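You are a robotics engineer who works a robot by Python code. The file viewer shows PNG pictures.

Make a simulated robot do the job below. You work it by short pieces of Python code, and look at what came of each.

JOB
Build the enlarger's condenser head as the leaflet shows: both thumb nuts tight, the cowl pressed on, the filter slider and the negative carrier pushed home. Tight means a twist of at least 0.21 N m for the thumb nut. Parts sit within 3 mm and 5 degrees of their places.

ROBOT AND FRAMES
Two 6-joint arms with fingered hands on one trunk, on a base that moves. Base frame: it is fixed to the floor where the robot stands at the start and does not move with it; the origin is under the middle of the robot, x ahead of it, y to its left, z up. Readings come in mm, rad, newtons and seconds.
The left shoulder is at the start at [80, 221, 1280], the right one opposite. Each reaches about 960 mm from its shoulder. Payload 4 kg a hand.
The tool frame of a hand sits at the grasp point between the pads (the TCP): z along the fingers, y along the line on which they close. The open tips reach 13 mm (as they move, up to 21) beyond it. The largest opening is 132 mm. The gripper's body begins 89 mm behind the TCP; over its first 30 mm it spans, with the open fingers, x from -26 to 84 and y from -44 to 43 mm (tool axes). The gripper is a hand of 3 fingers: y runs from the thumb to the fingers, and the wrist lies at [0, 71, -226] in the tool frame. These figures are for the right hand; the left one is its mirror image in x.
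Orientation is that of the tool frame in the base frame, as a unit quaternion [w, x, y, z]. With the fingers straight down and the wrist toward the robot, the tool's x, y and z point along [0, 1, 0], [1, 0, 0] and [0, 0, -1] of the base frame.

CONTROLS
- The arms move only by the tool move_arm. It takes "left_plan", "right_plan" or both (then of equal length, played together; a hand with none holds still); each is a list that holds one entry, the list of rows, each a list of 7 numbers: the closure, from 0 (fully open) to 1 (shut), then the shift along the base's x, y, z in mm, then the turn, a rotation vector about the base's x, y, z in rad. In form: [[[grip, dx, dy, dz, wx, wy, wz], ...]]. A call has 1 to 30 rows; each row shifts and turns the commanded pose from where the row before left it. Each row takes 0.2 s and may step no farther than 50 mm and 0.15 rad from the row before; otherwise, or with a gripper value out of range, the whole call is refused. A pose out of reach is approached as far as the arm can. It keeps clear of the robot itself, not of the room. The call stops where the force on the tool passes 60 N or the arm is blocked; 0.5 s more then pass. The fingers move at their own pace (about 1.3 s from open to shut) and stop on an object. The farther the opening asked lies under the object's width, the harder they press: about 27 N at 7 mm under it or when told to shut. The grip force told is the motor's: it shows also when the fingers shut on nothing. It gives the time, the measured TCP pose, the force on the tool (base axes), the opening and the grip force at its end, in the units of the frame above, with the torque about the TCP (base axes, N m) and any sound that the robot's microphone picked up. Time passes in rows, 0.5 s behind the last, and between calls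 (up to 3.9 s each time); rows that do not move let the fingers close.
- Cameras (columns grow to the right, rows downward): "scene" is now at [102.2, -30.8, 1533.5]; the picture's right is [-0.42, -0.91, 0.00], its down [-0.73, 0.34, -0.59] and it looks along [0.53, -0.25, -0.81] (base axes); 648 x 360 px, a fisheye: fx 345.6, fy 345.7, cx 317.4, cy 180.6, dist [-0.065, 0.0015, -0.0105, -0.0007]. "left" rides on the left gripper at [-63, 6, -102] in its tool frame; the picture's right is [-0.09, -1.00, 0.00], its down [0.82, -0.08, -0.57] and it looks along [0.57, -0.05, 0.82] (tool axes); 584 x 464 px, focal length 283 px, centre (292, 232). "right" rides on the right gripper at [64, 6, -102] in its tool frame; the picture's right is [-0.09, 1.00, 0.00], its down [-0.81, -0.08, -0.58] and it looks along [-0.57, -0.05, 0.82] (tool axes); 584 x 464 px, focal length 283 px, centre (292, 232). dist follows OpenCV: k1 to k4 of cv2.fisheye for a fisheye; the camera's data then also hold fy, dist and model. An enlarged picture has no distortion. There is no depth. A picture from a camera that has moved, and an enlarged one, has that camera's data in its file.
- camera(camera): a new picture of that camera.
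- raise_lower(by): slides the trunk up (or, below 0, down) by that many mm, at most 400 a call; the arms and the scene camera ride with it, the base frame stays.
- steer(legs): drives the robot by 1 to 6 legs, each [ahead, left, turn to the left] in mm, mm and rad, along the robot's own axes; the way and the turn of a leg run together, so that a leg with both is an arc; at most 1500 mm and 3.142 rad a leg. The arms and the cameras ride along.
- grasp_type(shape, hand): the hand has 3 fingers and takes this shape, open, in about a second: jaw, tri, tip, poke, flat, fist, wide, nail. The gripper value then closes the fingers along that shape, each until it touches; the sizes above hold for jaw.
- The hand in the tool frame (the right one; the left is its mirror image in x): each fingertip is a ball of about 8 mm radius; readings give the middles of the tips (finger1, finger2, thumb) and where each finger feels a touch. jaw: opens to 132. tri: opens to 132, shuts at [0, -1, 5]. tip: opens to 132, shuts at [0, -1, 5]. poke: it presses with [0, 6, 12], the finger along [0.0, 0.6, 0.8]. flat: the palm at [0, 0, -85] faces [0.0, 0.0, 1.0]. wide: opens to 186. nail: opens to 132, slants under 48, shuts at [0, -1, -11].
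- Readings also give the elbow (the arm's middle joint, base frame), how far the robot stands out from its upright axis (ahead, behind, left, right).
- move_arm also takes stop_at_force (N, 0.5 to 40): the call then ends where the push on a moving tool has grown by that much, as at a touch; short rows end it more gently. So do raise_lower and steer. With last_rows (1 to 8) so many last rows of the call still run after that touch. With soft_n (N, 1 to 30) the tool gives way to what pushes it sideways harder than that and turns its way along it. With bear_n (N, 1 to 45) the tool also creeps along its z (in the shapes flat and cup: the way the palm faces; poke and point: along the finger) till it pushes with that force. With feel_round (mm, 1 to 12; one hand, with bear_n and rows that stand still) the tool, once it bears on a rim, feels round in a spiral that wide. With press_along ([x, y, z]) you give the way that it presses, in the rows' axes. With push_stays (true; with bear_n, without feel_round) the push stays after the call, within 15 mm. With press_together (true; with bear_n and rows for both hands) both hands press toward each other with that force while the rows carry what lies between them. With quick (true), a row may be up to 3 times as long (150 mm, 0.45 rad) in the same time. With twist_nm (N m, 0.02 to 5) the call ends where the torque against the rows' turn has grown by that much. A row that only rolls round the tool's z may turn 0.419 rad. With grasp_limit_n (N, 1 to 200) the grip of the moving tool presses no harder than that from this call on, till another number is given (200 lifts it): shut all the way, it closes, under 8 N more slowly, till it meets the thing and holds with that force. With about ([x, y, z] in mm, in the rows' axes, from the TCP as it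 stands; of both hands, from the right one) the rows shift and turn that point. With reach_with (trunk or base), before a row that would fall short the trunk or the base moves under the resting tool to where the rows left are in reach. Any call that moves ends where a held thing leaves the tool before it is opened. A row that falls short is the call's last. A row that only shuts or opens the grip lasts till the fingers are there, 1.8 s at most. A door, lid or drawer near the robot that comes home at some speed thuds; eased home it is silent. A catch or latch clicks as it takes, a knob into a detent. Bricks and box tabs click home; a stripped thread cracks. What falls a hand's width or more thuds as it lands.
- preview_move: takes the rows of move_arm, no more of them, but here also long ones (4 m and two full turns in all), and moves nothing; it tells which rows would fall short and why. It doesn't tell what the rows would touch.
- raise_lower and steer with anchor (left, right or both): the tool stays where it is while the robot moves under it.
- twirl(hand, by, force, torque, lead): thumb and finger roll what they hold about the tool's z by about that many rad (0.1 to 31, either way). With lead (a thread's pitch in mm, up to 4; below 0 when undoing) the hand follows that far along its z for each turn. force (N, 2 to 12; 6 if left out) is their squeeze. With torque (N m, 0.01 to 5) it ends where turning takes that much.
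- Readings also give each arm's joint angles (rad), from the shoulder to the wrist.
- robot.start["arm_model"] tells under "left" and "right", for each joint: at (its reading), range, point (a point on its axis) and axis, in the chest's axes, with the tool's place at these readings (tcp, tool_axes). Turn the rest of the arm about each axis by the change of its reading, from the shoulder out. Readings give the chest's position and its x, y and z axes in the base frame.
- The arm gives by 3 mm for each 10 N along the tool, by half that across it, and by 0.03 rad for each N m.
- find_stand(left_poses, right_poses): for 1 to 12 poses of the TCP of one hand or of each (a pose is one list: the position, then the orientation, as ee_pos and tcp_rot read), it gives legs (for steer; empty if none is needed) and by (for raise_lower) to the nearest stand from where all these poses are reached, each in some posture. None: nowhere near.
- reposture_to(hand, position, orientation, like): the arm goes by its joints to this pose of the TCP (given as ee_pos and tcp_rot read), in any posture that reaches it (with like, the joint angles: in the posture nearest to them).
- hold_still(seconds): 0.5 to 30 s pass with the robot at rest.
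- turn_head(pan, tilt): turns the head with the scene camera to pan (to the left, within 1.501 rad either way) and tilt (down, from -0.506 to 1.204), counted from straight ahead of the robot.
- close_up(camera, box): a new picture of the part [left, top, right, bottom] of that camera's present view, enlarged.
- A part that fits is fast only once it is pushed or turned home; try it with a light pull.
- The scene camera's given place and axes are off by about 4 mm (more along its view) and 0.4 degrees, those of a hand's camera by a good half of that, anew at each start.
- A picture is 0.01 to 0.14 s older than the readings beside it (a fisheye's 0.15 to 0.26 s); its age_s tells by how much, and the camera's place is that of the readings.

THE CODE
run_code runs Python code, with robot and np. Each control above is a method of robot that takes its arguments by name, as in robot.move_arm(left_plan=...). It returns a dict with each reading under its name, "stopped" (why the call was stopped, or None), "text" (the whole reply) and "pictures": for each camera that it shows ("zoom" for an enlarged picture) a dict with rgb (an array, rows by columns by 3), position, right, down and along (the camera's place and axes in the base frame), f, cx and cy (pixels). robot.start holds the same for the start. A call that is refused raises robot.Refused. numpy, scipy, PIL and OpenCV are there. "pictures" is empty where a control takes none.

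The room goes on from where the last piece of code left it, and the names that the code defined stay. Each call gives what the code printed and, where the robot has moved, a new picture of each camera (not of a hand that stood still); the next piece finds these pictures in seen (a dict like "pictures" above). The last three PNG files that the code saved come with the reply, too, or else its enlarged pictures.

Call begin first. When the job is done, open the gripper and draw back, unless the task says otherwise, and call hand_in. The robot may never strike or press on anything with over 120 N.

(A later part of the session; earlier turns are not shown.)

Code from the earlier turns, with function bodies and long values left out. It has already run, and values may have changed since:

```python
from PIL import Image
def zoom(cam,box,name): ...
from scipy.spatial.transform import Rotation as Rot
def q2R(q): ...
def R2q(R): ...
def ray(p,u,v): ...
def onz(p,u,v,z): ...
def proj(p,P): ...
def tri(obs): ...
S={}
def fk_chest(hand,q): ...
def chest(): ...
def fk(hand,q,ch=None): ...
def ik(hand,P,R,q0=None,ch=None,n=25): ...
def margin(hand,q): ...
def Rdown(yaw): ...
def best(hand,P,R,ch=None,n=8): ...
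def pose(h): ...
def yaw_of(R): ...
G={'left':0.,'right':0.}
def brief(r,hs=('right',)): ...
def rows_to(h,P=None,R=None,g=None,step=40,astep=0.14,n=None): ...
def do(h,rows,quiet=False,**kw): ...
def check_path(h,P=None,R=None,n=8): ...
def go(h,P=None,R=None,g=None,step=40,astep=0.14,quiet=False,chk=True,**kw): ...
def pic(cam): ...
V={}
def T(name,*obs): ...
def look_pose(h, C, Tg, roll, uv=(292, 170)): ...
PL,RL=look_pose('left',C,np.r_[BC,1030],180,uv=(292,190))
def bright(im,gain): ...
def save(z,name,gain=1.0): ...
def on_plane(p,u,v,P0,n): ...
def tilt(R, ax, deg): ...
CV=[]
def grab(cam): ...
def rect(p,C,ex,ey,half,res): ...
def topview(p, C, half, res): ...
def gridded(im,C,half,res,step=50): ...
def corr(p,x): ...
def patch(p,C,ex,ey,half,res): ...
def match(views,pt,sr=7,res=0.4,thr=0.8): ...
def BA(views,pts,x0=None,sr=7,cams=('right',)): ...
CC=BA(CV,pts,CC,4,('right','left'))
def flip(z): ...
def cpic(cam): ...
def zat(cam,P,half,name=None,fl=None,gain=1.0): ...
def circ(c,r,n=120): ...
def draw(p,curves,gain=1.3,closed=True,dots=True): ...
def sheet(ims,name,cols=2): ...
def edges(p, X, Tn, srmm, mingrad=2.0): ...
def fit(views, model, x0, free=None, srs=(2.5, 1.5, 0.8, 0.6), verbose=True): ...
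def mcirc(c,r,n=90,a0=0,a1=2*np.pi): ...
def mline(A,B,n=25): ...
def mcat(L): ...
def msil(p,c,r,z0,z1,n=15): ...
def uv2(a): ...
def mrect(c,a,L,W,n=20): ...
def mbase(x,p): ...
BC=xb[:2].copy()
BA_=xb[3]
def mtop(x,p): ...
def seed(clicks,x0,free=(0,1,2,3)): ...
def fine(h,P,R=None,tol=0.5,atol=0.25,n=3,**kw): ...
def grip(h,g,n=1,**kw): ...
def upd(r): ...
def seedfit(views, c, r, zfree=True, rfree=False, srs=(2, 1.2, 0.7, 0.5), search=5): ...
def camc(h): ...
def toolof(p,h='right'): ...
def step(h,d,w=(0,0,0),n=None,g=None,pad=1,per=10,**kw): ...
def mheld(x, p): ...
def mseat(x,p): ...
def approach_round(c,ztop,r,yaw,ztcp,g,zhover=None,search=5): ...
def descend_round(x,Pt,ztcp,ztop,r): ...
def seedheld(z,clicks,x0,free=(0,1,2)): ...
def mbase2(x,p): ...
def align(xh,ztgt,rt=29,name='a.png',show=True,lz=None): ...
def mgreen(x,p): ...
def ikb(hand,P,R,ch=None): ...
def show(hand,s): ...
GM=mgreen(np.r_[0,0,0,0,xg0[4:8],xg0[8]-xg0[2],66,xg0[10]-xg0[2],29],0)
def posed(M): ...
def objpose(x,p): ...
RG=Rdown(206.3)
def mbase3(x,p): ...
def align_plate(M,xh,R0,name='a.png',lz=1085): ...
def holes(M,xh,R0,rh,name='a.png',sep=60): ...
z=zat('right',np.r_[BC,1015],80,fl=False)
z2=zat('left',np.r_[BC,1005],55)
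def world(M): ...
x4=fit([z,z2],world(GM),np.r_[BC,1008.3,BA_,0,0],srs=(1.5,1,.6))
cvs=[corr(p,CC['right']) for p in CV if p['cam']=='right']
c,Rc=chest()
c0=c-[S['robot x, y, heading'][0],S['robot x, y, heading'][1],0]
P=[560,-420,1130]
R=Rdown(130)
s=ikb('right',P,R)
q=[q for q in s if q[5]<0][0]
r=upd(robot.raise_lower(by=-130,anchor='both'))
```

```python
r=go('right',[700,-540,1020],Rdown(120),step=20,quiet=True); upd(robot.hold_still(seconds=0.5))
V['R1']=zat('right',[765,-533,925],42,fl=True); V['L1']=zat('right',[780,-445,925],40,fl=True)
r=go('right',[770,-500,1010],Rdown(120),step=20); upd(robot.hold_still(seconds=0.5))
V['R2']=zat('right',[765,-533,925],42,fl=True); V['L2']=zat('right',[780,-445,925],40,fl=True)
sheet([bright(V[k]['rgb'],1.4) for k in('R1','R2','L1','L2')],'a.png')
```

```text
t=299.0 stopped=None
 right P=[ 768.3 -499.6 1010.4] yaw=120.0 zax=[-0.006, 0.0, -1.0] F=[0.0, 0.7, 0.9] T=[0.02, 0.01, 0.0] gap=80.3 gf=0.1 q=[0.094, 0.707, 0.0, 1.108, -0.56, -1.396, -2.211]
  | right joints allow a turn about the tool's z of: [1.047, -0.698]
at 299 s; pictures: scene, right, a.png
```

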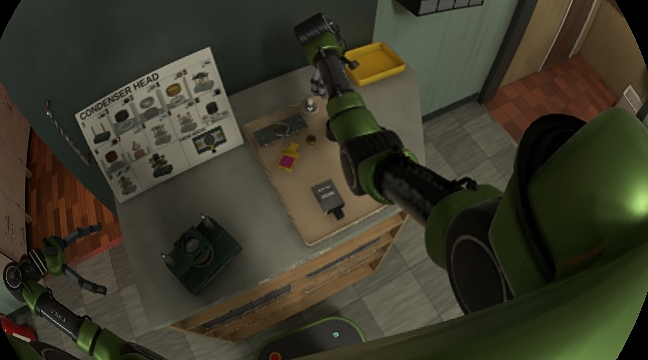

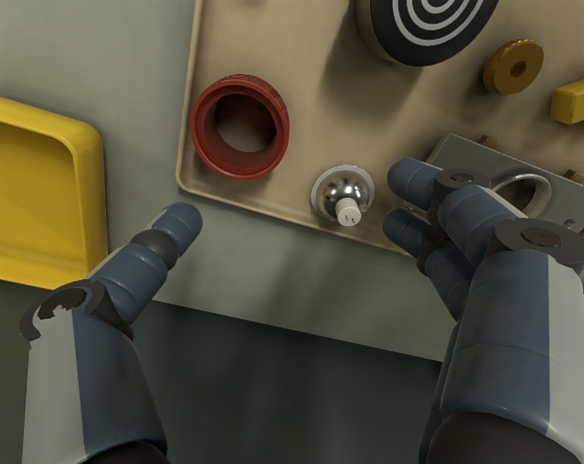

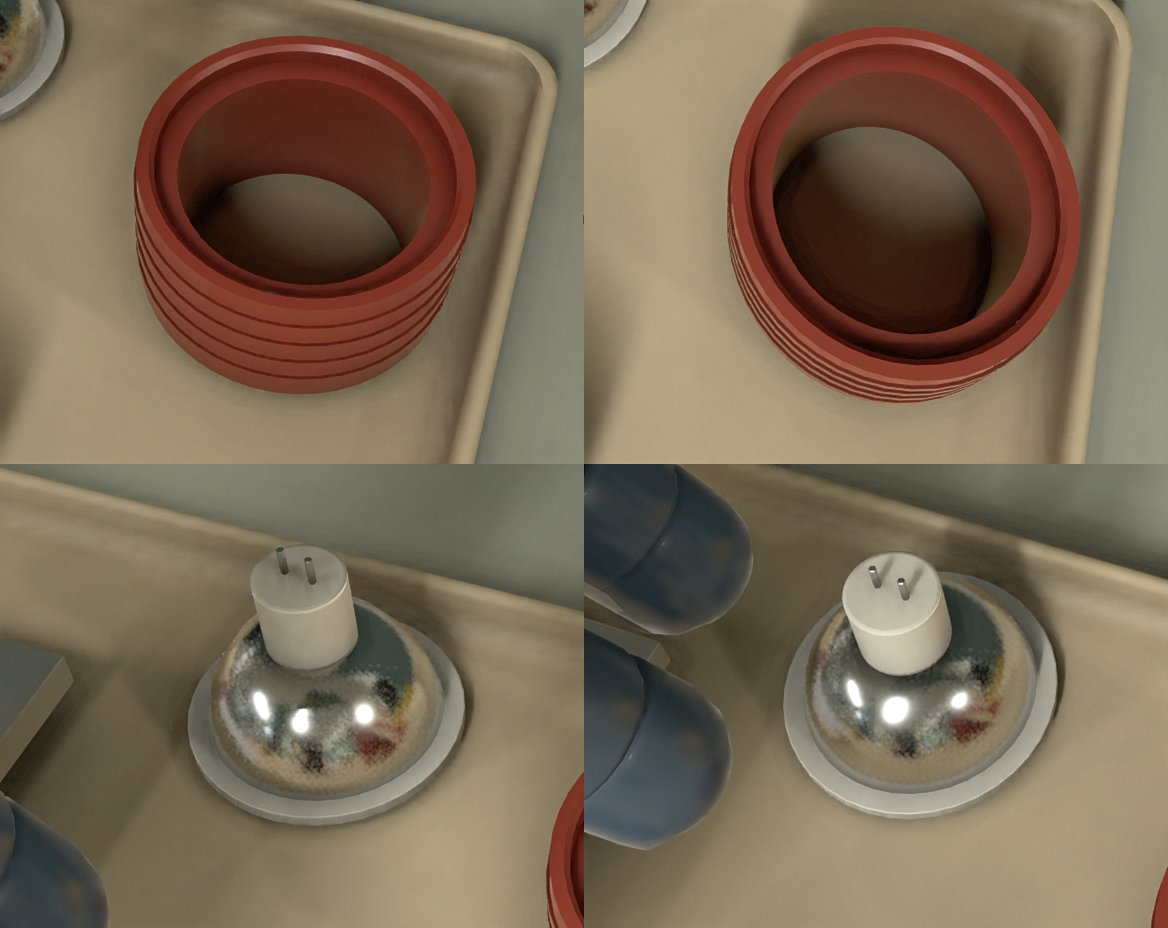

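```python
x=seed({'R1':[(136,178),(476,182),(303,36),(303,309)],'R2':[(146,195),(496,222),(305,27),(340,378)]},[766,-533,942,29])
xrd=fit([V['R1'],V['R2']],mtop,x,srs=(.6,.4))
x=seed({'L1':[(188,258),(464,238),(315,353)],'L2':[(200,240),(472,210),(325,349),(365,110)]},[782,-445,909,24.5])
xlf=fit([V['L1'],V['L2']],mtop,x,srs=(.6,.4))
x=seed({'L1':[(251,118),(349,110),(303,80),(298,147)],'L2':[(259,132),(356,123),(312,88),(305,169)]},[782,-445,945,8])
xln=fit([V['L1'],V['L2']],mtop,x,srs=(.6,.4))
T('pin',('L1',280,86),('L2',288,106)); T('pin',('L1',308,96),('L2',317,118))
for zz in (926,928,930,932,934): print(zz,proj(V['L1'],circ([xln[0],xln[1],zz],xln[3]))[:,1].max())
for zz in (906,908,910,912): print(zz,proj(V['R1'],circ([xrd[0],xrd[1],zz],29))[:,1].max())
sheet([draw(V[k],[mtop(xrd,0)[0],mtop(xlf,0)[0],mtop(xln,0)[0]]) for k in('R1','R2','L1','L2')],'a.png')
```

```text
seed [ 768.72 -533.6   939.27   29.15] 0.8601867964030845
[ 768.13 -533.16  939.6    29.08] n 132 med 0.03 inl 0.89
seed [ 790.16 -444.99  908.84   25.15] 0.8365970571608656
[ 789.93 -445.06  908.72   24.76] n 120 med 0.19 inl 0.75
seed [ 790.34 -445.09  941.53    7.98] 0.7349212308301487
[ 790.24 -445.56  941.67    7.92] n 141 med 0.11 inl 0.87
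pin [ 790.36 -442.22  946.27] [0.68 0.68]
pin [ 790.32 -447.61  946.19] [0.73 0.73]
926 213.3334563507021
928 205.2883943710634
930 197.14211485868287
932 188.8926955453339
934 180.53816517712593
906 402.54663796834336
908 397.6331284535237
910 392.6501751009729
912 387.59629523292426
at 299 s; pictures: a.png
```

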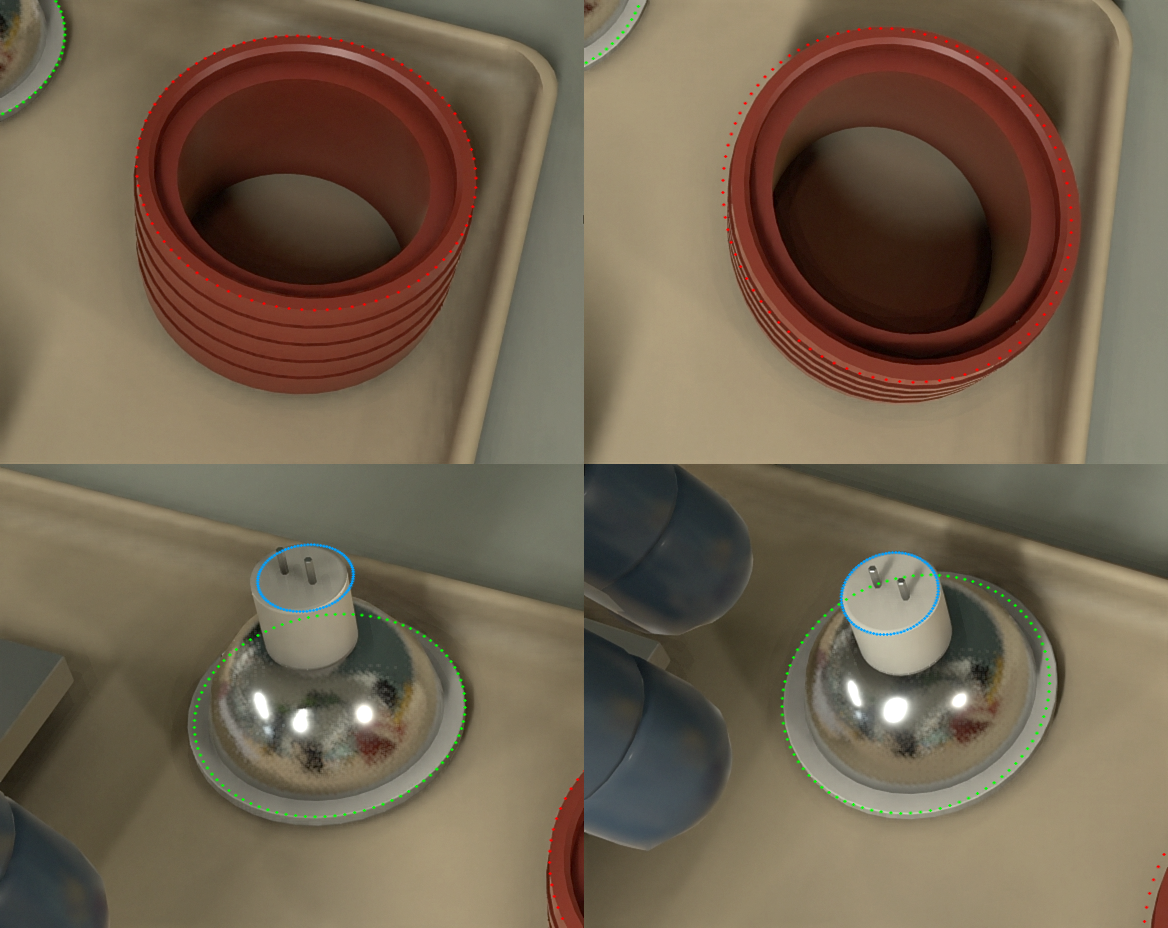

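```python
z,x,Pt=approach_round([768.4,-533.4],940,29,120,935,0.48,zhover=975)
assert np.linalg.norm(x[:2]-Pt[:2])<4
z,x=descend_round(x,Pt,935,940,29)
if not S.get('stopped') and np.linalg.norm(x[:2]-toolof(z)[0][:2])<3:
    r=grip('right',0.8,2,grasp_limit_n=14)
    r=step('right',[0,0,55],per=8)
    z=zat('right',pose('right')[0],50,fl=False); z['tool']=toolof(z)
    xh=fit([z],mheld,[0,1,-5,29,0,0],free=[0,1,2],srs=(1.5,1,.6))
    Image.fromarray(draw(z,[mheld(xh,z)[0]])).save('a.png')
```

```text
[ 767.68 -534.3   940.     29.  ] n 89 med 0.08 inl 0.91
hover err [-1.67 -0.36]
t=305.4 stopped=None
 right P=[ 767.6 -533.2  934.3] yaw=119.9 zax=[-0.005, 0.003, -1.0] F=[0.8, -0.5, -0.6] T=[0.0, 0.0, 0.02] gap=68.1 gf=0.1 q=[0.15, 0.712, 0.0, 0.88, -0.574, -1.176, -2.133]
  | right joints allow a turn about the tool's z of: [0.524, -0.698]
[ 766.78 -535.85  940.     29.  ] n 83 med 0.15 inl 0.8
in tool [ 1.26 -0.23 -3.9 ]
 grip 0.8 gap 51.3 gf 13.9 tips [[11.4, 32.5, 4.7], [-11.8, 33.7, 5.6], [0.2, -32.8, 3.2]] F [0.4, 0.0, -0.3] P [767.6, -533.5, 933.9] ['right_touch: [[9.0, 27.7, 4.9], [-10.2, 28.2, 5.1], [-1.1, -27.5, 2.4]]'] None
t=308.5 stopped=None
 right P=[ 767.3 -533.8  989.9] yaw=120.0 zax=[-0.002, 0.001, -1.0] F=[0.0, -0.8, -0.8] T=[-0.02, -0.03, 0.0] gap=51.3 gf=13.8 q=[0.15, 0.709, 0.0, 1.047, -0.545, -1.314, -2.224]
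  | right_touch: [[9.4, 28.0, 4.7], [-9.9, 27.7, 5.5], [0.2, -26.9, 3.7]]
  | right joints allow a turn about the tool's z of: [0.873, -0.698]
[ 0.36  1.23 -6.11 29.    0.    0.  ] n 88 med 0.09 inl 0.95
at 308 s; pictures: scene, right, a.png
```

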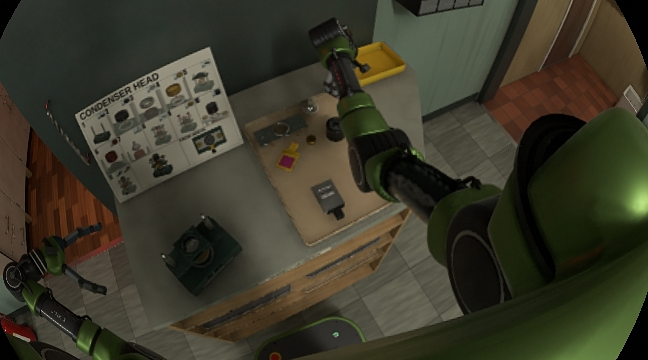

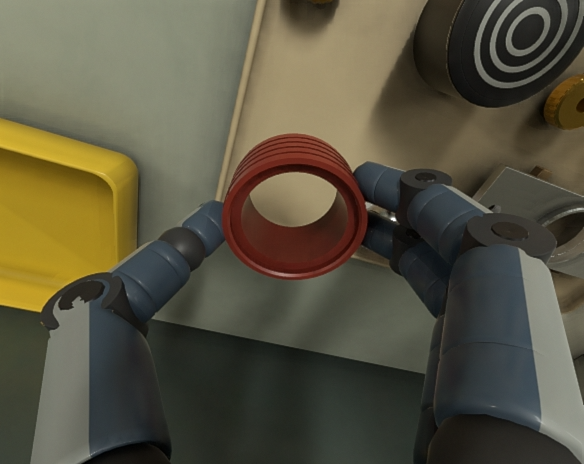

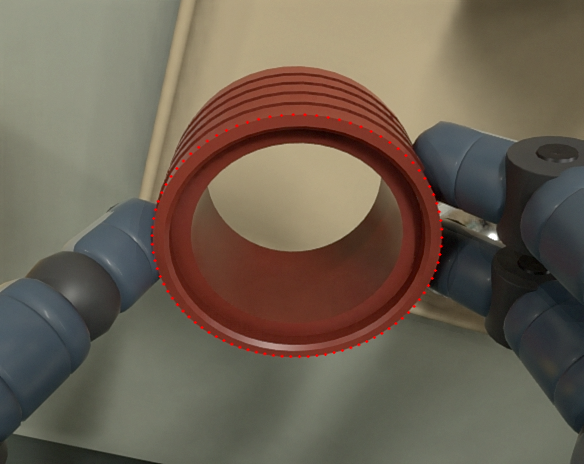

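```python
r=go('right',[680,-450,1030],Rdown(130),step=25,quiet=True)
r=upd(robot.raise_lower(by=100,anchor='left'))
RP=Rdown(195)
r=go('right',[550,-250,1130],Rdown(160),step=25,quiet=True)
print(check_path('right',np.r_[BC,1130],RP))
r=go('right',np.r_[BC,1130],RP,step=25); upd(robot.hold_still(seconds=0.5))
zb=cpic('right'); xb1=fit([zb],mbase3,np.r_[BC,BA_],srs=(4,3,2,1,.6)); Pt,Rt=toolof(zb)
Image.fromarray(draw(zb,[mbase3(xb1,zb)[0]])).save('b.png')
assert np.linalg.norm(xb1[:2]-BC)<4
r=step('right',np.r_[xb1[:2],1073]-(Pt+Rt@xh[:3]),per=7,stop_at_force=3)
xh,cen,xb1,xt=align(xh,1030.2,lz=1045)
```

```text
(True, np.float64(0.3660413044622046), array([-0.91,  0.24,  0.  ,  1.93, -0.4 , -1.58, -2.62]))
t=317.5 stopped=None
 right P=[ 449.2  -24.5 1129.9] yaw=-165.0 zax=[0.003, -0.002, -1.0] F=[0.7, 0.1, -0.9] T=[0.02, -0.01, -0.01] gap=50.4 gf=13.6 q=[-0.92, 0.234, 0.0, 1.95, -0.407, -1.593, -2.62]
  | right_touch: [[9.3, 27.3, 4.7], [-9.9, 28.4, 5.3], [-0.1, -28.4, 3.4]]
  | right joints allow a turn about the tool's z of: [0.873, -0.349]
[449.51 -23.58 116.33] n 185 med 0.32 inl 0.52
t=321.7 stopped=None
 right P=[ 451.   -25.9 1066.7] yaw=-165.0 zax=[-0.001, -0.002, -1.0] F=[-0.4, 0.6, -0.3] T=[-0.03, 0.02, 0.0] gap=50.4 gf=14.4 q=[-0.911, 0.168, 0.0, 1.84, -0.405, -1.429, -2.553]
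  | right_touch: [[8.3, 26.7, 4.9], [-9.8, 28.7, 4.9], [-0.4, -27.4, 4.8]]
  | right joints allow a turn about the tool's z of: [1.047, -0.349]
[ 0.65  0.56 -6.11 29.    0.    0.  ] n 84 med 0.11 inl 0.79
[449.   -21.36 116.32] n 136 med 0.32 inl 0.51
[ 448.69  -20.49 1030.2    29.  ] n 45 med 0.2 inl 0.76
held [ 449.57  -23.87 1072.95] base [449.   -21.36] rim [448.69 -20.49] diff base [-0.58  2.52] diff rim [-0.88  3.39] zax [0.0, -0.001, -1.0]
at 322 s; pictures: scene, right, b.png, a.png
```

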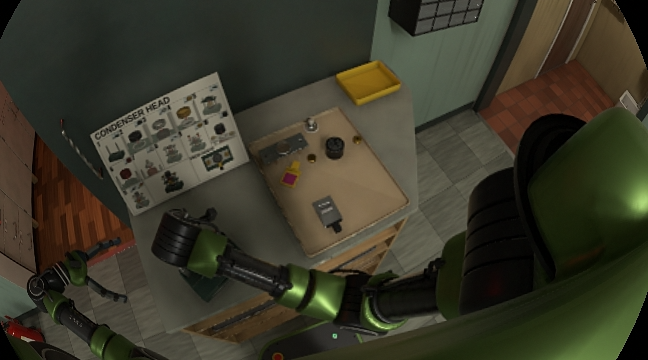

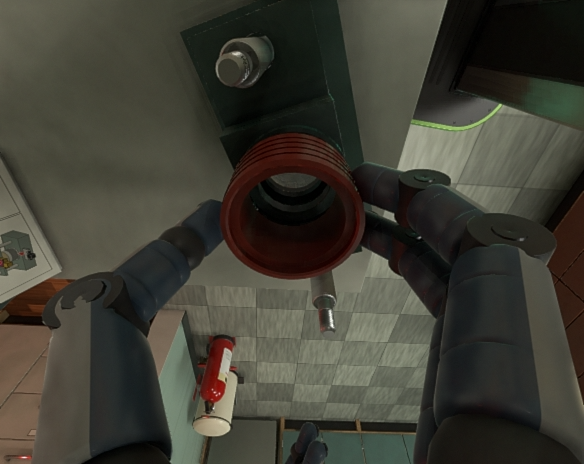

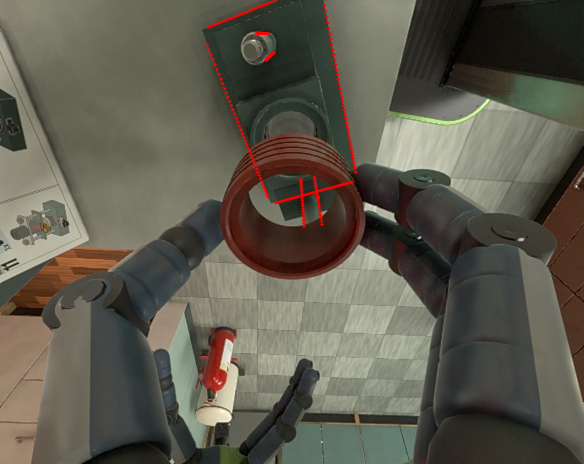

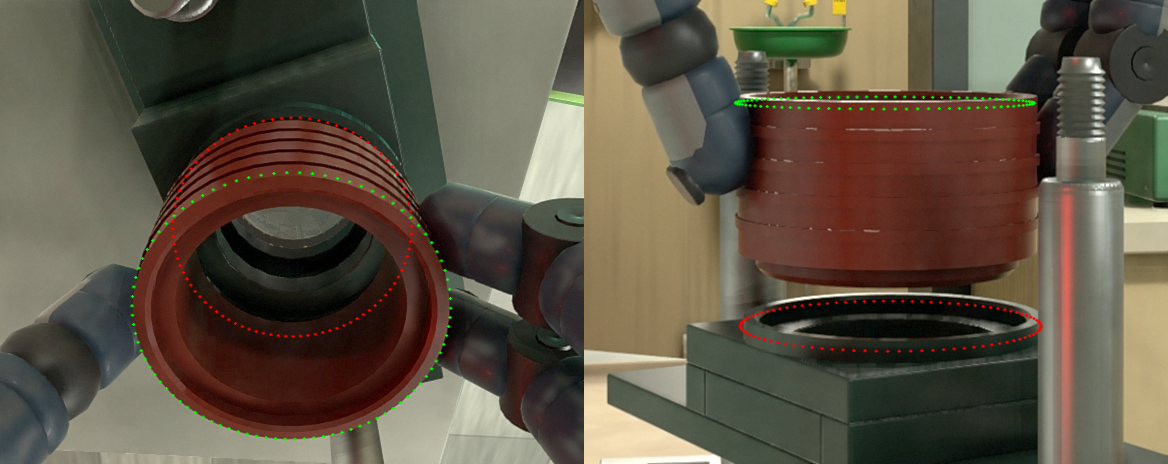

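```python
def studs(cen,name='a.png',ang=None):
    ang=ang or BA_; out=[];ims=[]
    for s in(1,-1):
        H=np.r_[cen[:2],1081.3]+s*60*uv2(ang); zz=zat('right',H,12,fl=False)
        x=seedfit([zz],H,2.9,zfree=False,rfree=True,search=4); out.append(x[:3]); ims.append(draw(zz,[circ(H,2.9,30),mtop(x,0)[0][::3]],1.5))
    m=(out[0]+out[1])/2; d=out[0]-out[1]; print('studs mid',m,'sep',np.linalg.norm(d),'ang',np.degrees(np.arctan2(d[1],d[0])),'diff',m[:2]-cen[:2])
    sheet(ims,name); return m,out
m,so=studs(cen)
```

```text
[ 424.98   25.66 1081.3     2.98] n 76 med 0.13 inl 0.83
[ 472.6   -77.74 1081.3     3.32] n 58 med 0.05 inl 0.88
studs mid [ 448.79  -26.04 1081.3 ] sep 113.8355137871861 ang 114.72797014134207 diff [-0.78 -2.17]
at 322 s; pictures: a.png
```

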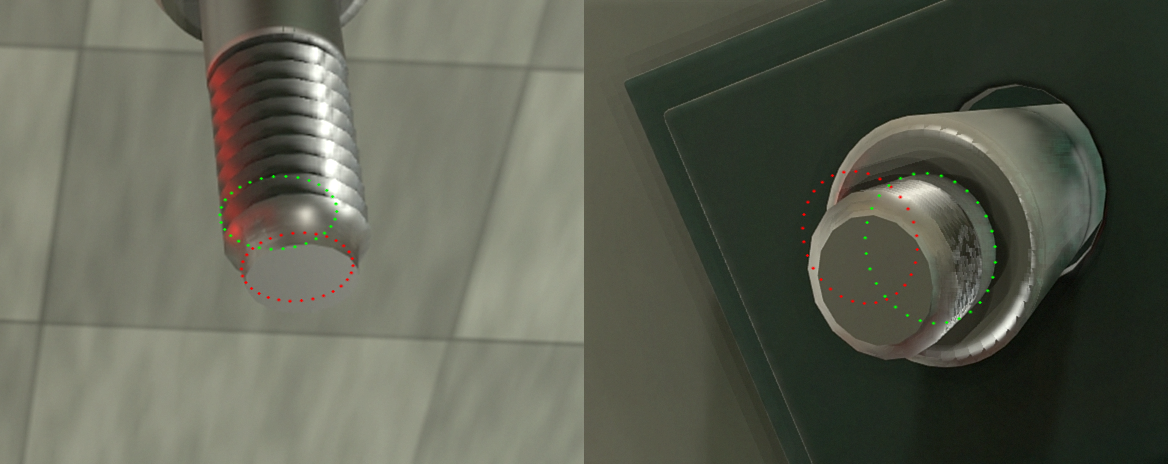

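```python
def studpics(cen,name='a.png',ang=None,zs=1081.3):
    ang=ang or BA_; out=[];ims=[]
    for s in(1,-1):
        H=np.r_[cen[:2],zs]+s*60*uv2(ang); zz=zat('right',H,12,fl=False); out.append(zz); ims.append(draw(zz,[circ(H,2.9,30)],1.5))
    sheet(ims,name); return out
def studsolve(zs,a,b,cen):
    from scipy.optimize import brentq
    f=lambda zz: np.linalg.norm(onz(zs[0],*a,zz)-onz(zs[1],*b,zz))-120
    zz=brentq(f,1065,1095); A=onz(zs[0],*a,zz);B=onz(zs[1],*b,zz); m=(A+B)/2; d=A-B
    print('mid',m,'ang',np.degrees(np.arctan2(d[1],d[0])),'diff',m[:2]-cen[:2]); return m
zs=studpics(cen); m=studsolve(zs,(302,281),(290,281),cen)
```

```text
mid [ 448.86  -22.04 1080.77] ang 116.3622545780409 diff [-0.71  1.83]
at 322 s; pictures: a.png
```

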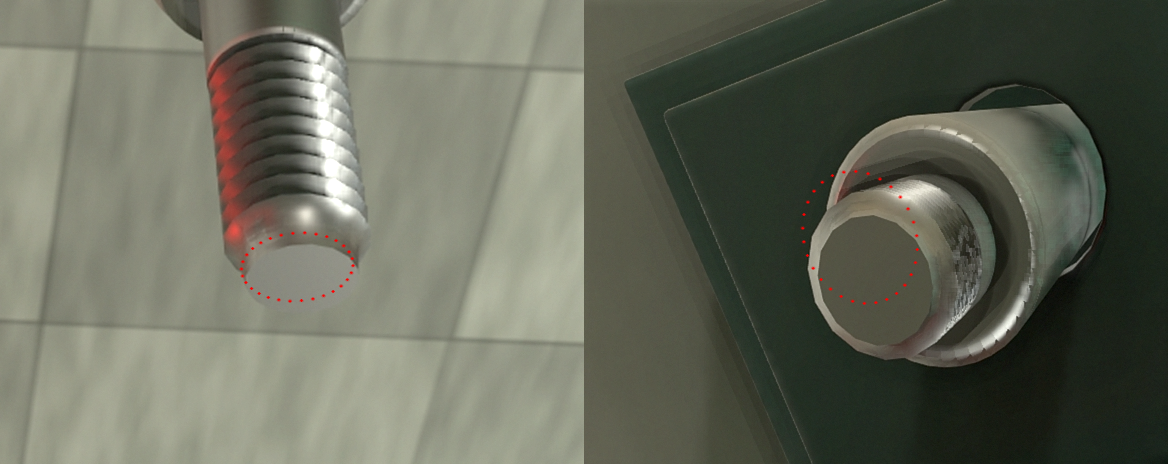

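```python
r=step('right',[-0.6,1.9,-4],per=1.5,stop_at_force=4,quiet=True,pad=0)
r=step('right',[0,0,-13],per=1.5,stop_at_force=4)
r=do('right',[[0.8,0,0,0,0,0,0]]*6,bear_n=5,soft_n=1.5)
z2=zat('left',np.r_[BC,1040],45,'a.png',gain=1.5)
```

```text
t=325.9 stopped=stopped in row 10 (right hand): the force on the tool changed by as much as was asked; the commanded pose now lies on the row's line, as far along as the tool got
 right P=[ 451.5  -21.9 1054.1] yaw=-165.0 zax=[-0.002, -0.003, -1.0] F=[-0.3, 0.1, 0.3] T=[-0.03, 0.02, 0.02] gap=48.2 gf=14.1 q=[-0.915, 0.162, 0.0, 1.805, -0.408, -1.398, -2.536]
  | right_touch: [[10.7, 28.0, 3.8], [-10.0, 28.1, 5.5], [0.4, -28.8, 3.5]]
  | right joints allow a turn about the tool's z of: [1.047, -0.349]
  | stopped in row 10 (right hand): the force on the tool changed by as much as was asked; the commanded pose now lies on the row's line, as far along as the tool got
t=327.3 stopped=None
 right P=[ 451.2  -21.9 1053.7] yaw=-165.0 zax=[-0.001, -0.002, -1.0] F=[1.4, -0.4, 4.2] T=[-0.03, 0.01, 0.03] gap=48.2 gf=14.3 q=[-0.915, 0.161, 0.0, 1.805, -0.408, -1.396, -2.534]
  | right_touch: [[9.3, 28.0, 3.4], [-10.3, 28.2, 4.9], [-0.2, -27.4, 2.4]]
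  | right joints allow a turn about the tool's z of: [1.047, -0.349]
at 327 s; pictures: scene, right, a.png
```

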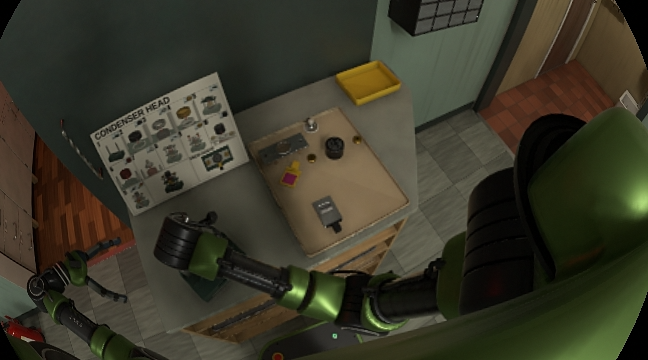

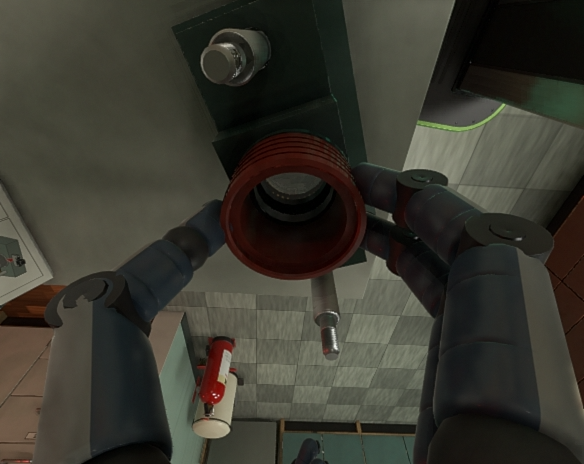

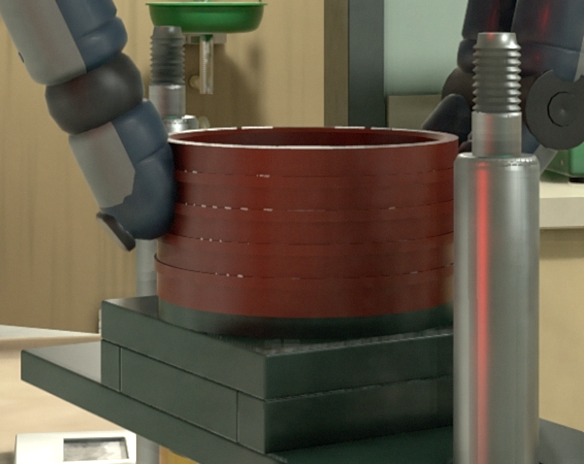

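```python
r=grip('right',0.45,2)
r=go('right',np.r_[BC,1130],RP,step=12,quiet=True,stop_at_force=5); upd(robot.hold_still(seconds=0.5))
z=zat('right',np.r_[BC,1060],45,fl=False); x5=seedfit([z],np.r_[BC,1060],29,zfree=False,search=3)
ims=[draw(z,[mtop(x5,0)[0]],1.5)]
r=go('right',[520,-150,1140],Rdown(170),step=25,quiet=True)
for sh in('tri','tip','nail','jaw'):
    r=upd(robot.grasp_type(shape=sh,hand='right')); G['right']=0
    print(sh)
    for g in (0.6,0.75,0.88): grip('right',g,2)
    P,R=pose('right'); ims.append(bright(zat('left',P+[0,0,40],75)['rgb'],1.2)); ims.append(pic('right')['rgb'])
    grip('right',0.5,1)
sheet(ims,'a.png',3)
```

```text
grip 0.45 gap 71.0 gf 0.0 tips [[11.9, 43.1, 4.9], [-12.0, 44.0, 5.1], [0.4, -45.3, 3.8]] F [0.0, -0.9, -0.4] P [451.3, -22.2, 1053.7] [] None
[ 448.56  -22.77 1060.     29.  ] n 87 med 0.15 inl 0.92
tri
 grip 0.6 gap 49.2 gf 0.0 tips [[11.8, 33.2, 4.5], [-11.9, 32.1, 5.0], [0.1, -32.0, 4.3]] F [-0.1, -0.1, -0.1] P [520.3, -151.3, 1140.7] [] None
 grip 0.75 gap 32.1 gf 0.1 tips [[11.4, 23.1, 4.9], [-11.7, 23.9, 5.2], [-0.3, -24.0, 3.9]] F [0.9, 0.0, -1.0] P [520.3, -151.3, 1140.7] [] None
 grip 0.88 gap 16.4 gf 0.0 tips [[12.3, 14.5, 5.2], [-12.1, 15.1, 4.7], [-0.1, -16.1, 3.0]] F [-0.6, -0.6, -0.2] P [520.3, -151.3, 1140.7] [] None
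 grip 0.5 gap 65.4 gf 0.1 tips [[12.7, 40.3, 5.1], [-11.6, 41.3, 4.6], [0.0, -41.6, 3.9]] F [0.7, -1.3, -0.5] P [520.3, -151.3, 1140.7] [] None
tip
 grip 0.6 gap 52.3 gf 0.0 tips [[12.4, 33.7, 5.1], [-12.0, 34.3, 5.4], [0.0, -34.5, 4.0]] F [-0.2, 0.6, 0.0] P [520.3, -151.3, 1140.7] [] None
 grip 0.75 gap 33.6 gf 0.0 tips [[11.7, 24.3, 5.1], [-11.9, 21.7, 5.5], [0.2, -23.1, 2.8]] F [0.7, -0.1, 0.0] P [520.3, -151.3, 1140.7] [] None
 grip 0.88 gap 16.8 gf 0.1 tips [[12.1, 15.1, 5.0], [-12.2, 14.8, 4.9], [0.1, -16.5, 3.5]] F [-0.2, -0.7, -0.3] P [520.3, -151.3, 1140.7] [] None
 grip 0.5 gap 65.1 gf 0.1 tips [[11.5, 40.4, 3.7], [-12.5, 41.1, 4.8], [0.3, -41.4, 3.6]] F [0.7, -0.5, -0.2] P [520.3, -151.3, 1140.7] [] None
nail
 grip 0.6 gap 53.1 gf 0.0 tips [[11.6, 31.7, -7.6], [-11.3, 32.1, -7.4], [0.1, -32.2, -9.0]] F [0.5, -0.3, 0.2] P [520.3, -151.3, 1140.7] [] None
 grip 0.75 gap 32.5 gf 0.1 tips [[11.2, 24.0, -10.5], [-11.7, 23.5, -11.0], [0.8, -25.0, -11.9]] F [0.1, -0.6, 0.3] P [520.3, -151.3, 1140.7] [] None
 grip 0.88 gap 15.1 gf 0.0 tips [[12.5, 15.0, -11.7], [-12.1, 14.6, -10.9], [0.2, -15.7, -11.6]] F [0.3, -0.1, 0.2] P [520.3, -151.3, 1140.7] [] None
 grip 0.5 gap 65.6 gf 0.0 tips [[12.8, 40.6, 1.8], [-12.4, 41.2, -0.2], [-0.2, -42.6, -0.2]] F [-0.3, -0.3, 0.1] P [520.3, -151.3, 1140.7] [] None
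jaw
 grip 0.6 gap 52.3 gf 0.0 tips [[11.7, 33.6, 5.6], [-11.5, 34.7, 5.5], [0.4, -35.3, 3.5]] F [0.3, 0.6, 0.4] P [520.3, -151.3, 1140.7] [] None
 grip 0.75 gap 33.9 gf 0.0 tips [[12.6, 24.4, 5.7], [-11.9, 23.5, 5.1], [0.1, -25.8, 3.9]] F [-0.2, -0.3, 0.1] P [520.3, -151.3, 1140.7] [] None
 grip 0.88 gap 14.3 gf 0.1 tips [[12.2, 14.9, 5.4], [-11.7, 14.6, 4.5], [0.2, -15.6, 4.0]] F [0.7, 0.4, 0.6] P [520.3, -151.3, 1140.7] [] None
 grip 0.5 gap 65.8 gf 0.0 tips [[11.6, 41.2, 4.5], [-12.5, 39.7, 5.1], [-0.4, -42.1, 4.2]] F [0.1, 0.1, 0.1] P [520.3, -151.3, 1140.7] [] None
at 363 s; pictures: scene, right, a.png
```

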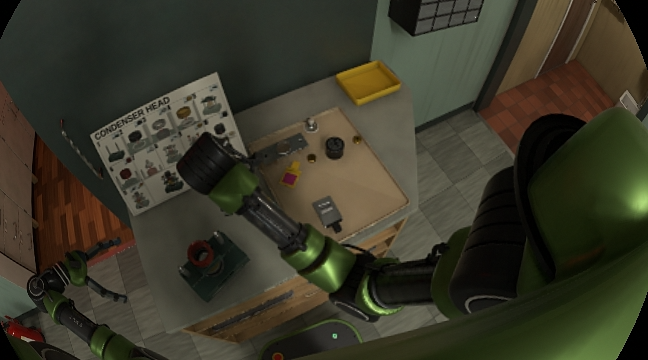

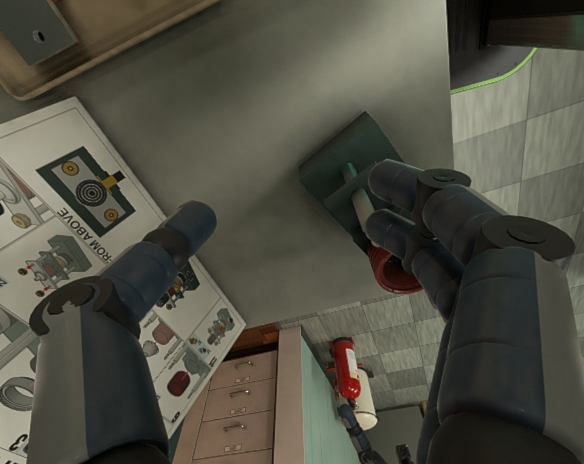

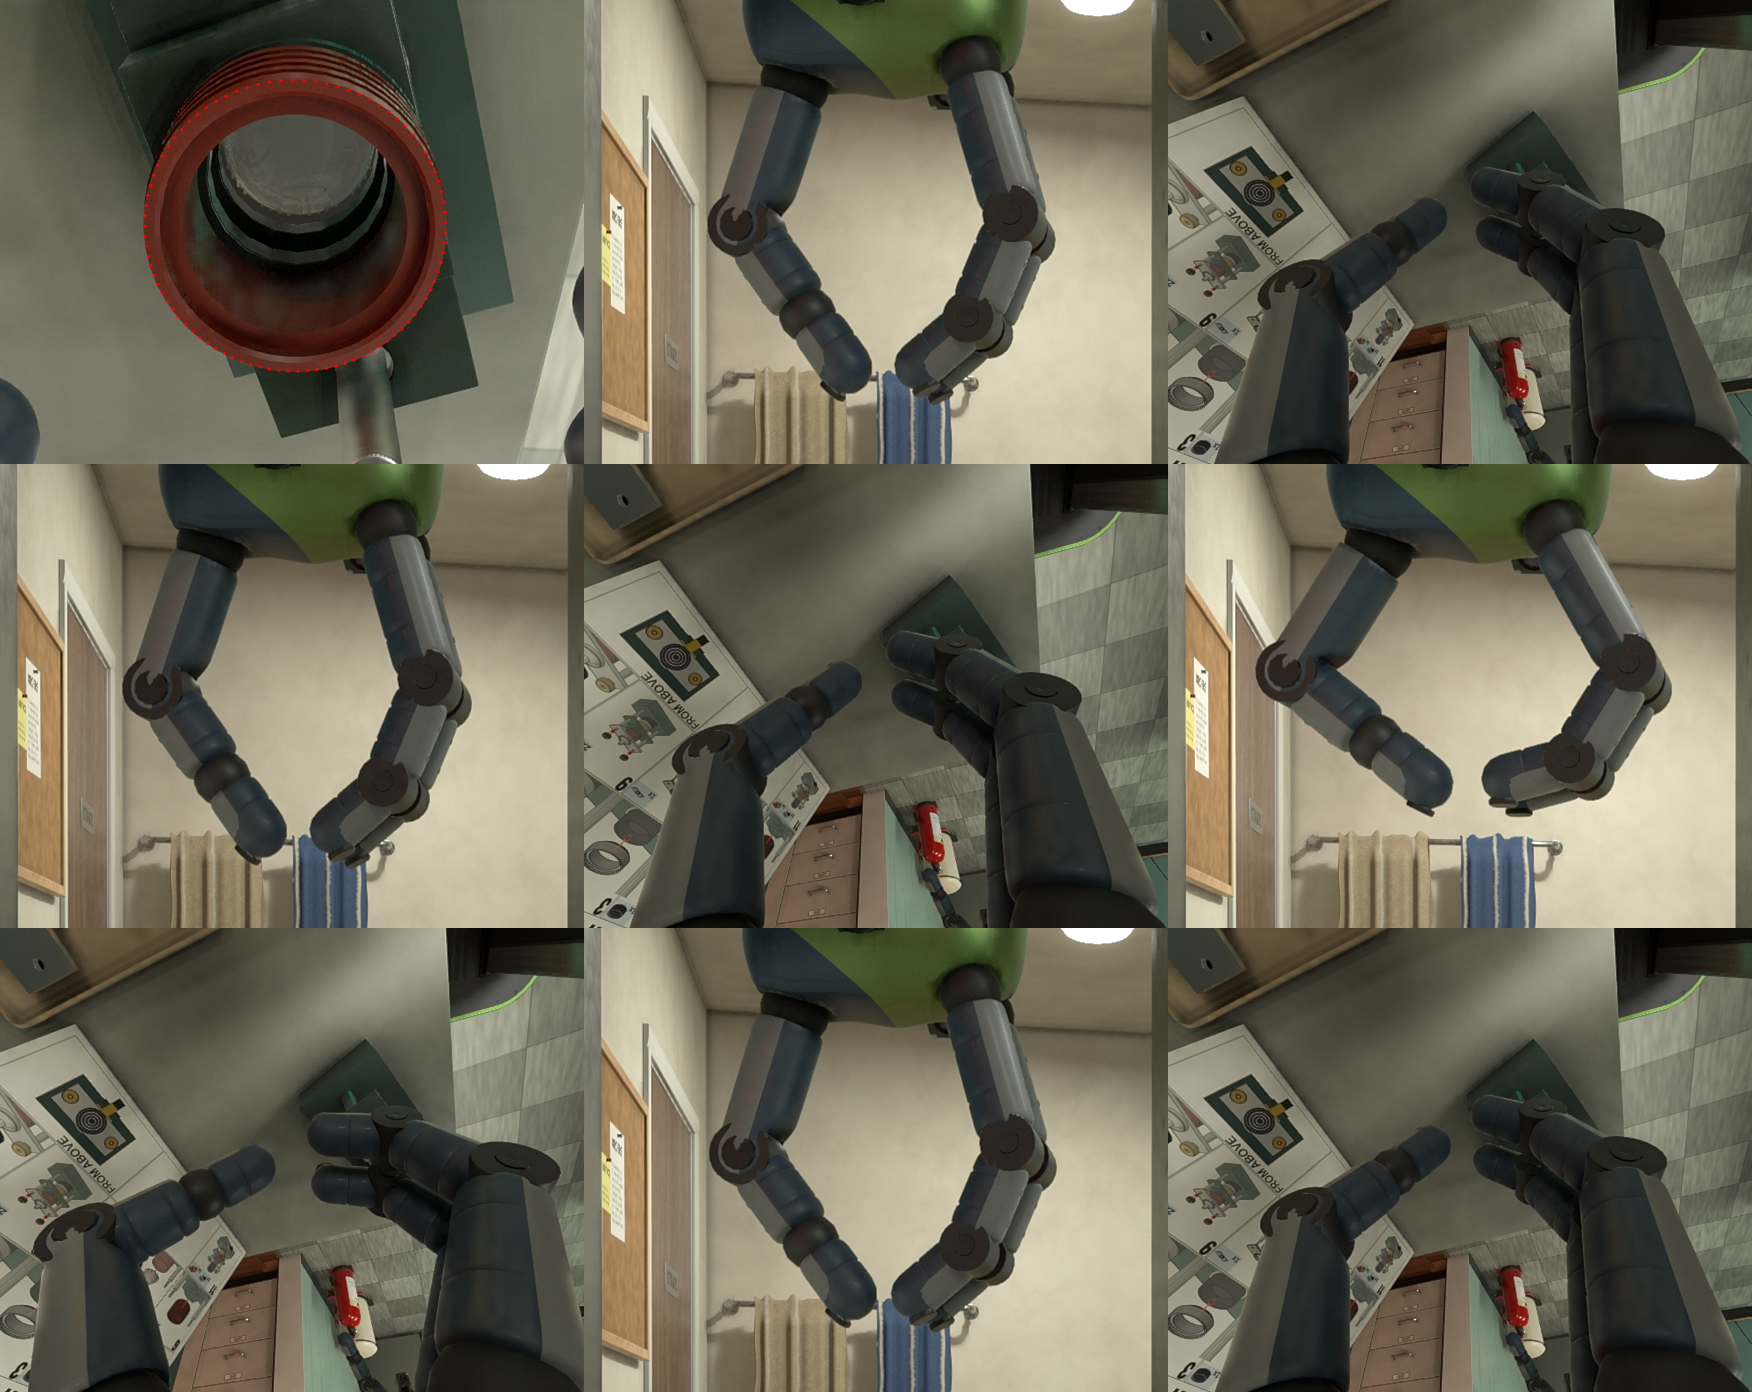

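```python
r=go('right',[600,-330,1120],Rdown(140),step=25,quiet=True)
r=upd(robot.raise_lower(by=-100,anchor='left'))
RLp=Rdown(125)
r=go('right',[790,-445,1000],RLp,step=20,quiet=True,g=0.72)
r=go('right',np.array([790.2,-445.2,965])-3*RLp[:,1],RLp,step=10,stop_at_force=4); upd(robot.hold_still(seconds=0.5))
z=zat('right',[790,-445,930],38,fl=False)
def mlamp(x,p): return mcat([mcirc([x[0],x[1],x[2]],24.9,70),mcirc([x[0],x[1],x[2]+33],7.95,50)])
xl=fit([z],mlamp,[790.2,-445.2,908.8],free=[0,1],srs=(2,1,.6)); Pt,Rt=toolof(z); print(Rt.T@(xl+[0,0,33]-Pt))
Image.fromarray(draw(z,[mlamp(xl,0)[0]])).save('a.png')
```

```text
t=372.2 stopped=None
 right P=[ 791.5 -449.1  965.2] yaw=124.8 zax=[-0.001, 0.002, -1.0] F=[0.1, -0.3, 0.3] T=[0.01, -0.02, 0.01] gap=35.8 gf=0.0 q=[0.016, 0.752, 0.0, 0.906, -0.578, -1.255, -2.122]
  | right joints allow a turn about the tool's z of: [0.524, -0.698]
[ 789.49 -445.94  908.8 ] n 113 med 0.12 inl 0.76
[ 1.42  3.28 23.14]
at 373 s; pictures: scene, right, a.png
```

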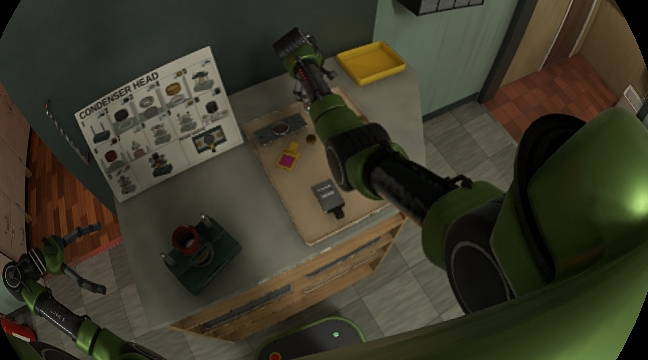

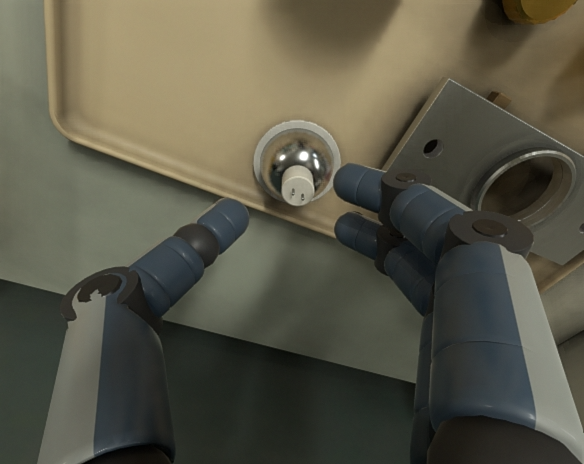

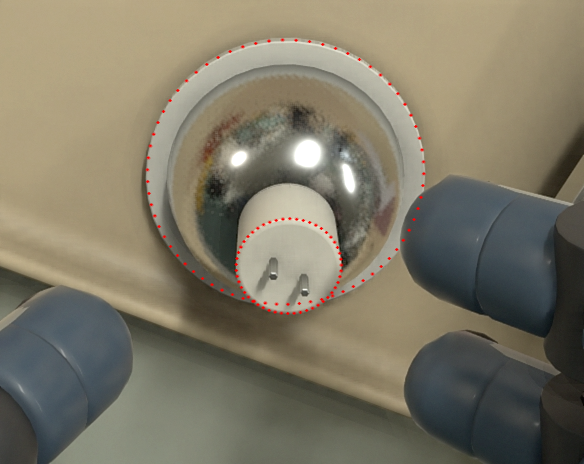

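```python
pa=onz(z,273,276,946.2); pb=onz(z,305,292,946.2); print('pin angle',np.degrees(np.arctan2(*(pb-pa)[1::-1])))
RLp=Rdown(145)
r=go('right',np.r_[xl[:2],958]-3*RLp[:,1],RLp,step=10,astep=0.08,stop_at_force=4,quiet=True); upd(robot.hold_still(seconds=0.5))
z=zat('right',[790,-445,930],38,fl=False); xl=fit([z],mlamp,xl,free=[0,1],srs=(2,1,.6)); Pt,Rt=toolof(z); print(Rt.T@(xl+[0,0,33]-Pt))
d=np.r_[xl[:2],941]-3*Rt[:,1]-Pt
r=step('right',[d[0],d[1],-5],per=3,stop_at_force=3,quiet=True,pad=0)
r=step('right',[0,0,d[2]+5],per=3,stop_at_force=3)
z=zat('right',[790,-445,930],38,fl=False); xl=fit([z],mlamp,xl,free=[0,1],srs=(2,1,.6)); Pt,Rt=toolof(z); e=Rt.T@(xl+[0,0,33]-Pt); print(e)
im=draw(z,[mlamp(xl,0)[0]])
if abs(e[0])<1.5 and abs(e[1]-3)<1.5:
    r=grip('right',1.0,2,grasp_limit_n=7)
    z=zat('right',[790,-445,930],38,fl=False)
sheet([im,bright(z['rgb'],1.3)],'a.png')
```

```text
pin angle 89.96148468263807
[ 789.57 -446.22  908.8 ] n 107 med 0.18 inl 0.68
[ 1.13  2.69 16.16]
t=376.9 stopped=None
 right P=[ 791.5 -447.3  941.2] yaw=145.0 zax=[0.001, 0.003, -1.0] F=[-0.3, -0.1, 0.4] T=[0.01, 0.0, 0.02] gap=35.8 gf=0.1 q=[0.044, 0.686, 0.0, 0.953, -0.405, -1.056, -2.48]
  | right joints allow a turn about the tool's z of: [0.873, -0.349]
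[ 788.93 -444.71  908.8 ] n 101 med 0.22 inl 0.63
[-0.22  2.68  0.25]
 grip 1.0 gap 6.0 gf 5.2 tips [[12.2, 9.9, 5.4], [-11.5, 12.6, 4.7], [0.0, -11.9, 3.2]] F [0.5, -0.4, 1.5] P [791.3, -447.1, 941.6] ['right_touch: [[5.5, 6.8, 6.9], [-6.7, 9.2, 8.3], [-0.4, -5.5, 4.8]]'] None
at 379 s; pictures: scene, right, a.png
```

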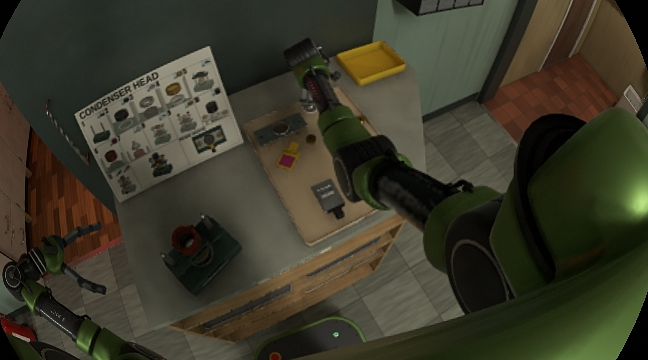

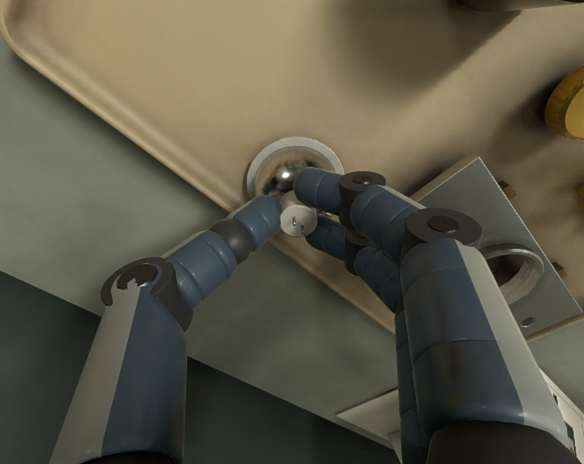

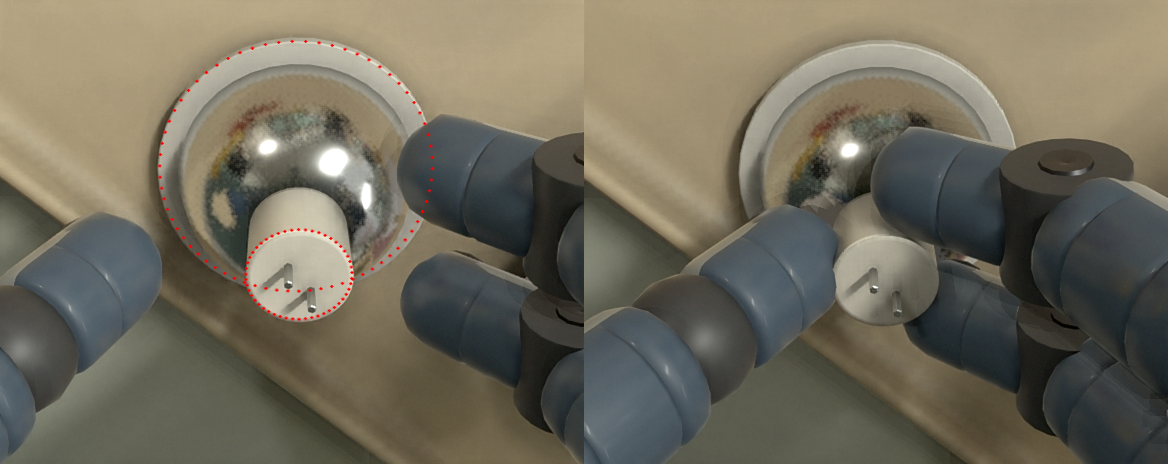

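```python
r=step('right',[0,0,15],per=4)
r=step('right',[0,0,45],per=8)
LM=mcat([mcirc([0,0,0],24.9,90),mcirc([0,0,33],7.95,50)])
R0l=np.diag([1.,-1,-1])
z=zat('right',pose('right')[0]-[0,0,12],38,fl=False); z['tool']=toolof(z); z['R0']=R0l
xhl=fit([z],posed(LM),[-0.5,2.5,32.5,0,0,0],free=[0,1,2,3,4],srs=(1.5,1,.6))
Image.fromarray(draw(z,[posed(LM)(xhl,z)[0]])).save('a.png')
```

```text
t=380.2 stopped=None
 right P=[ 791.3 -447.8  956.2] yaw=145.0 zax=[0.001, 0.003, -1.0] F=[-0.3, -0.1, 0.1] T=[-0.02, 0.01, 0.01] gap=5.8 gf=7.7 q=[0.044, 0.684, 0.0, 0.998, -0.394, -1.096, -2.501]
  | right_touch: [[6.2, 7.2, 6.0], [-8.1, 7.9, 5.2], [-1.0, -4.6, 3.7]]
  | right joints allow a turn about the tool's z of: [0.873, -0.349]
t=381.9 stopped=None
 right P=[ 792.4 -446.7 1001.8] yaw=145.2 zax=[0.001, 0.003, -1.0] F=[0.4, -0.5, -0.4] T=[0.03, 0.02, -0.02] gap=6.2 gf=6.2 q=[0.044, 0.696, 0.0, 1.107, -0.375, -1.208, -2.55]
  | right_touch: [[6.0, 5.8, 5.5], [-9.0, 7.9, 5.0], [-1.1, -5.2, 4.4]]
  | right joints allow a turn about the tool's z of: [1.047, -0.349]
[ 0.14  1.38 32.17  3.73  0.74  0.  ] n 118 med 0.11 inl 0.82
at 382 s; pictures: scene, right, a.png
```

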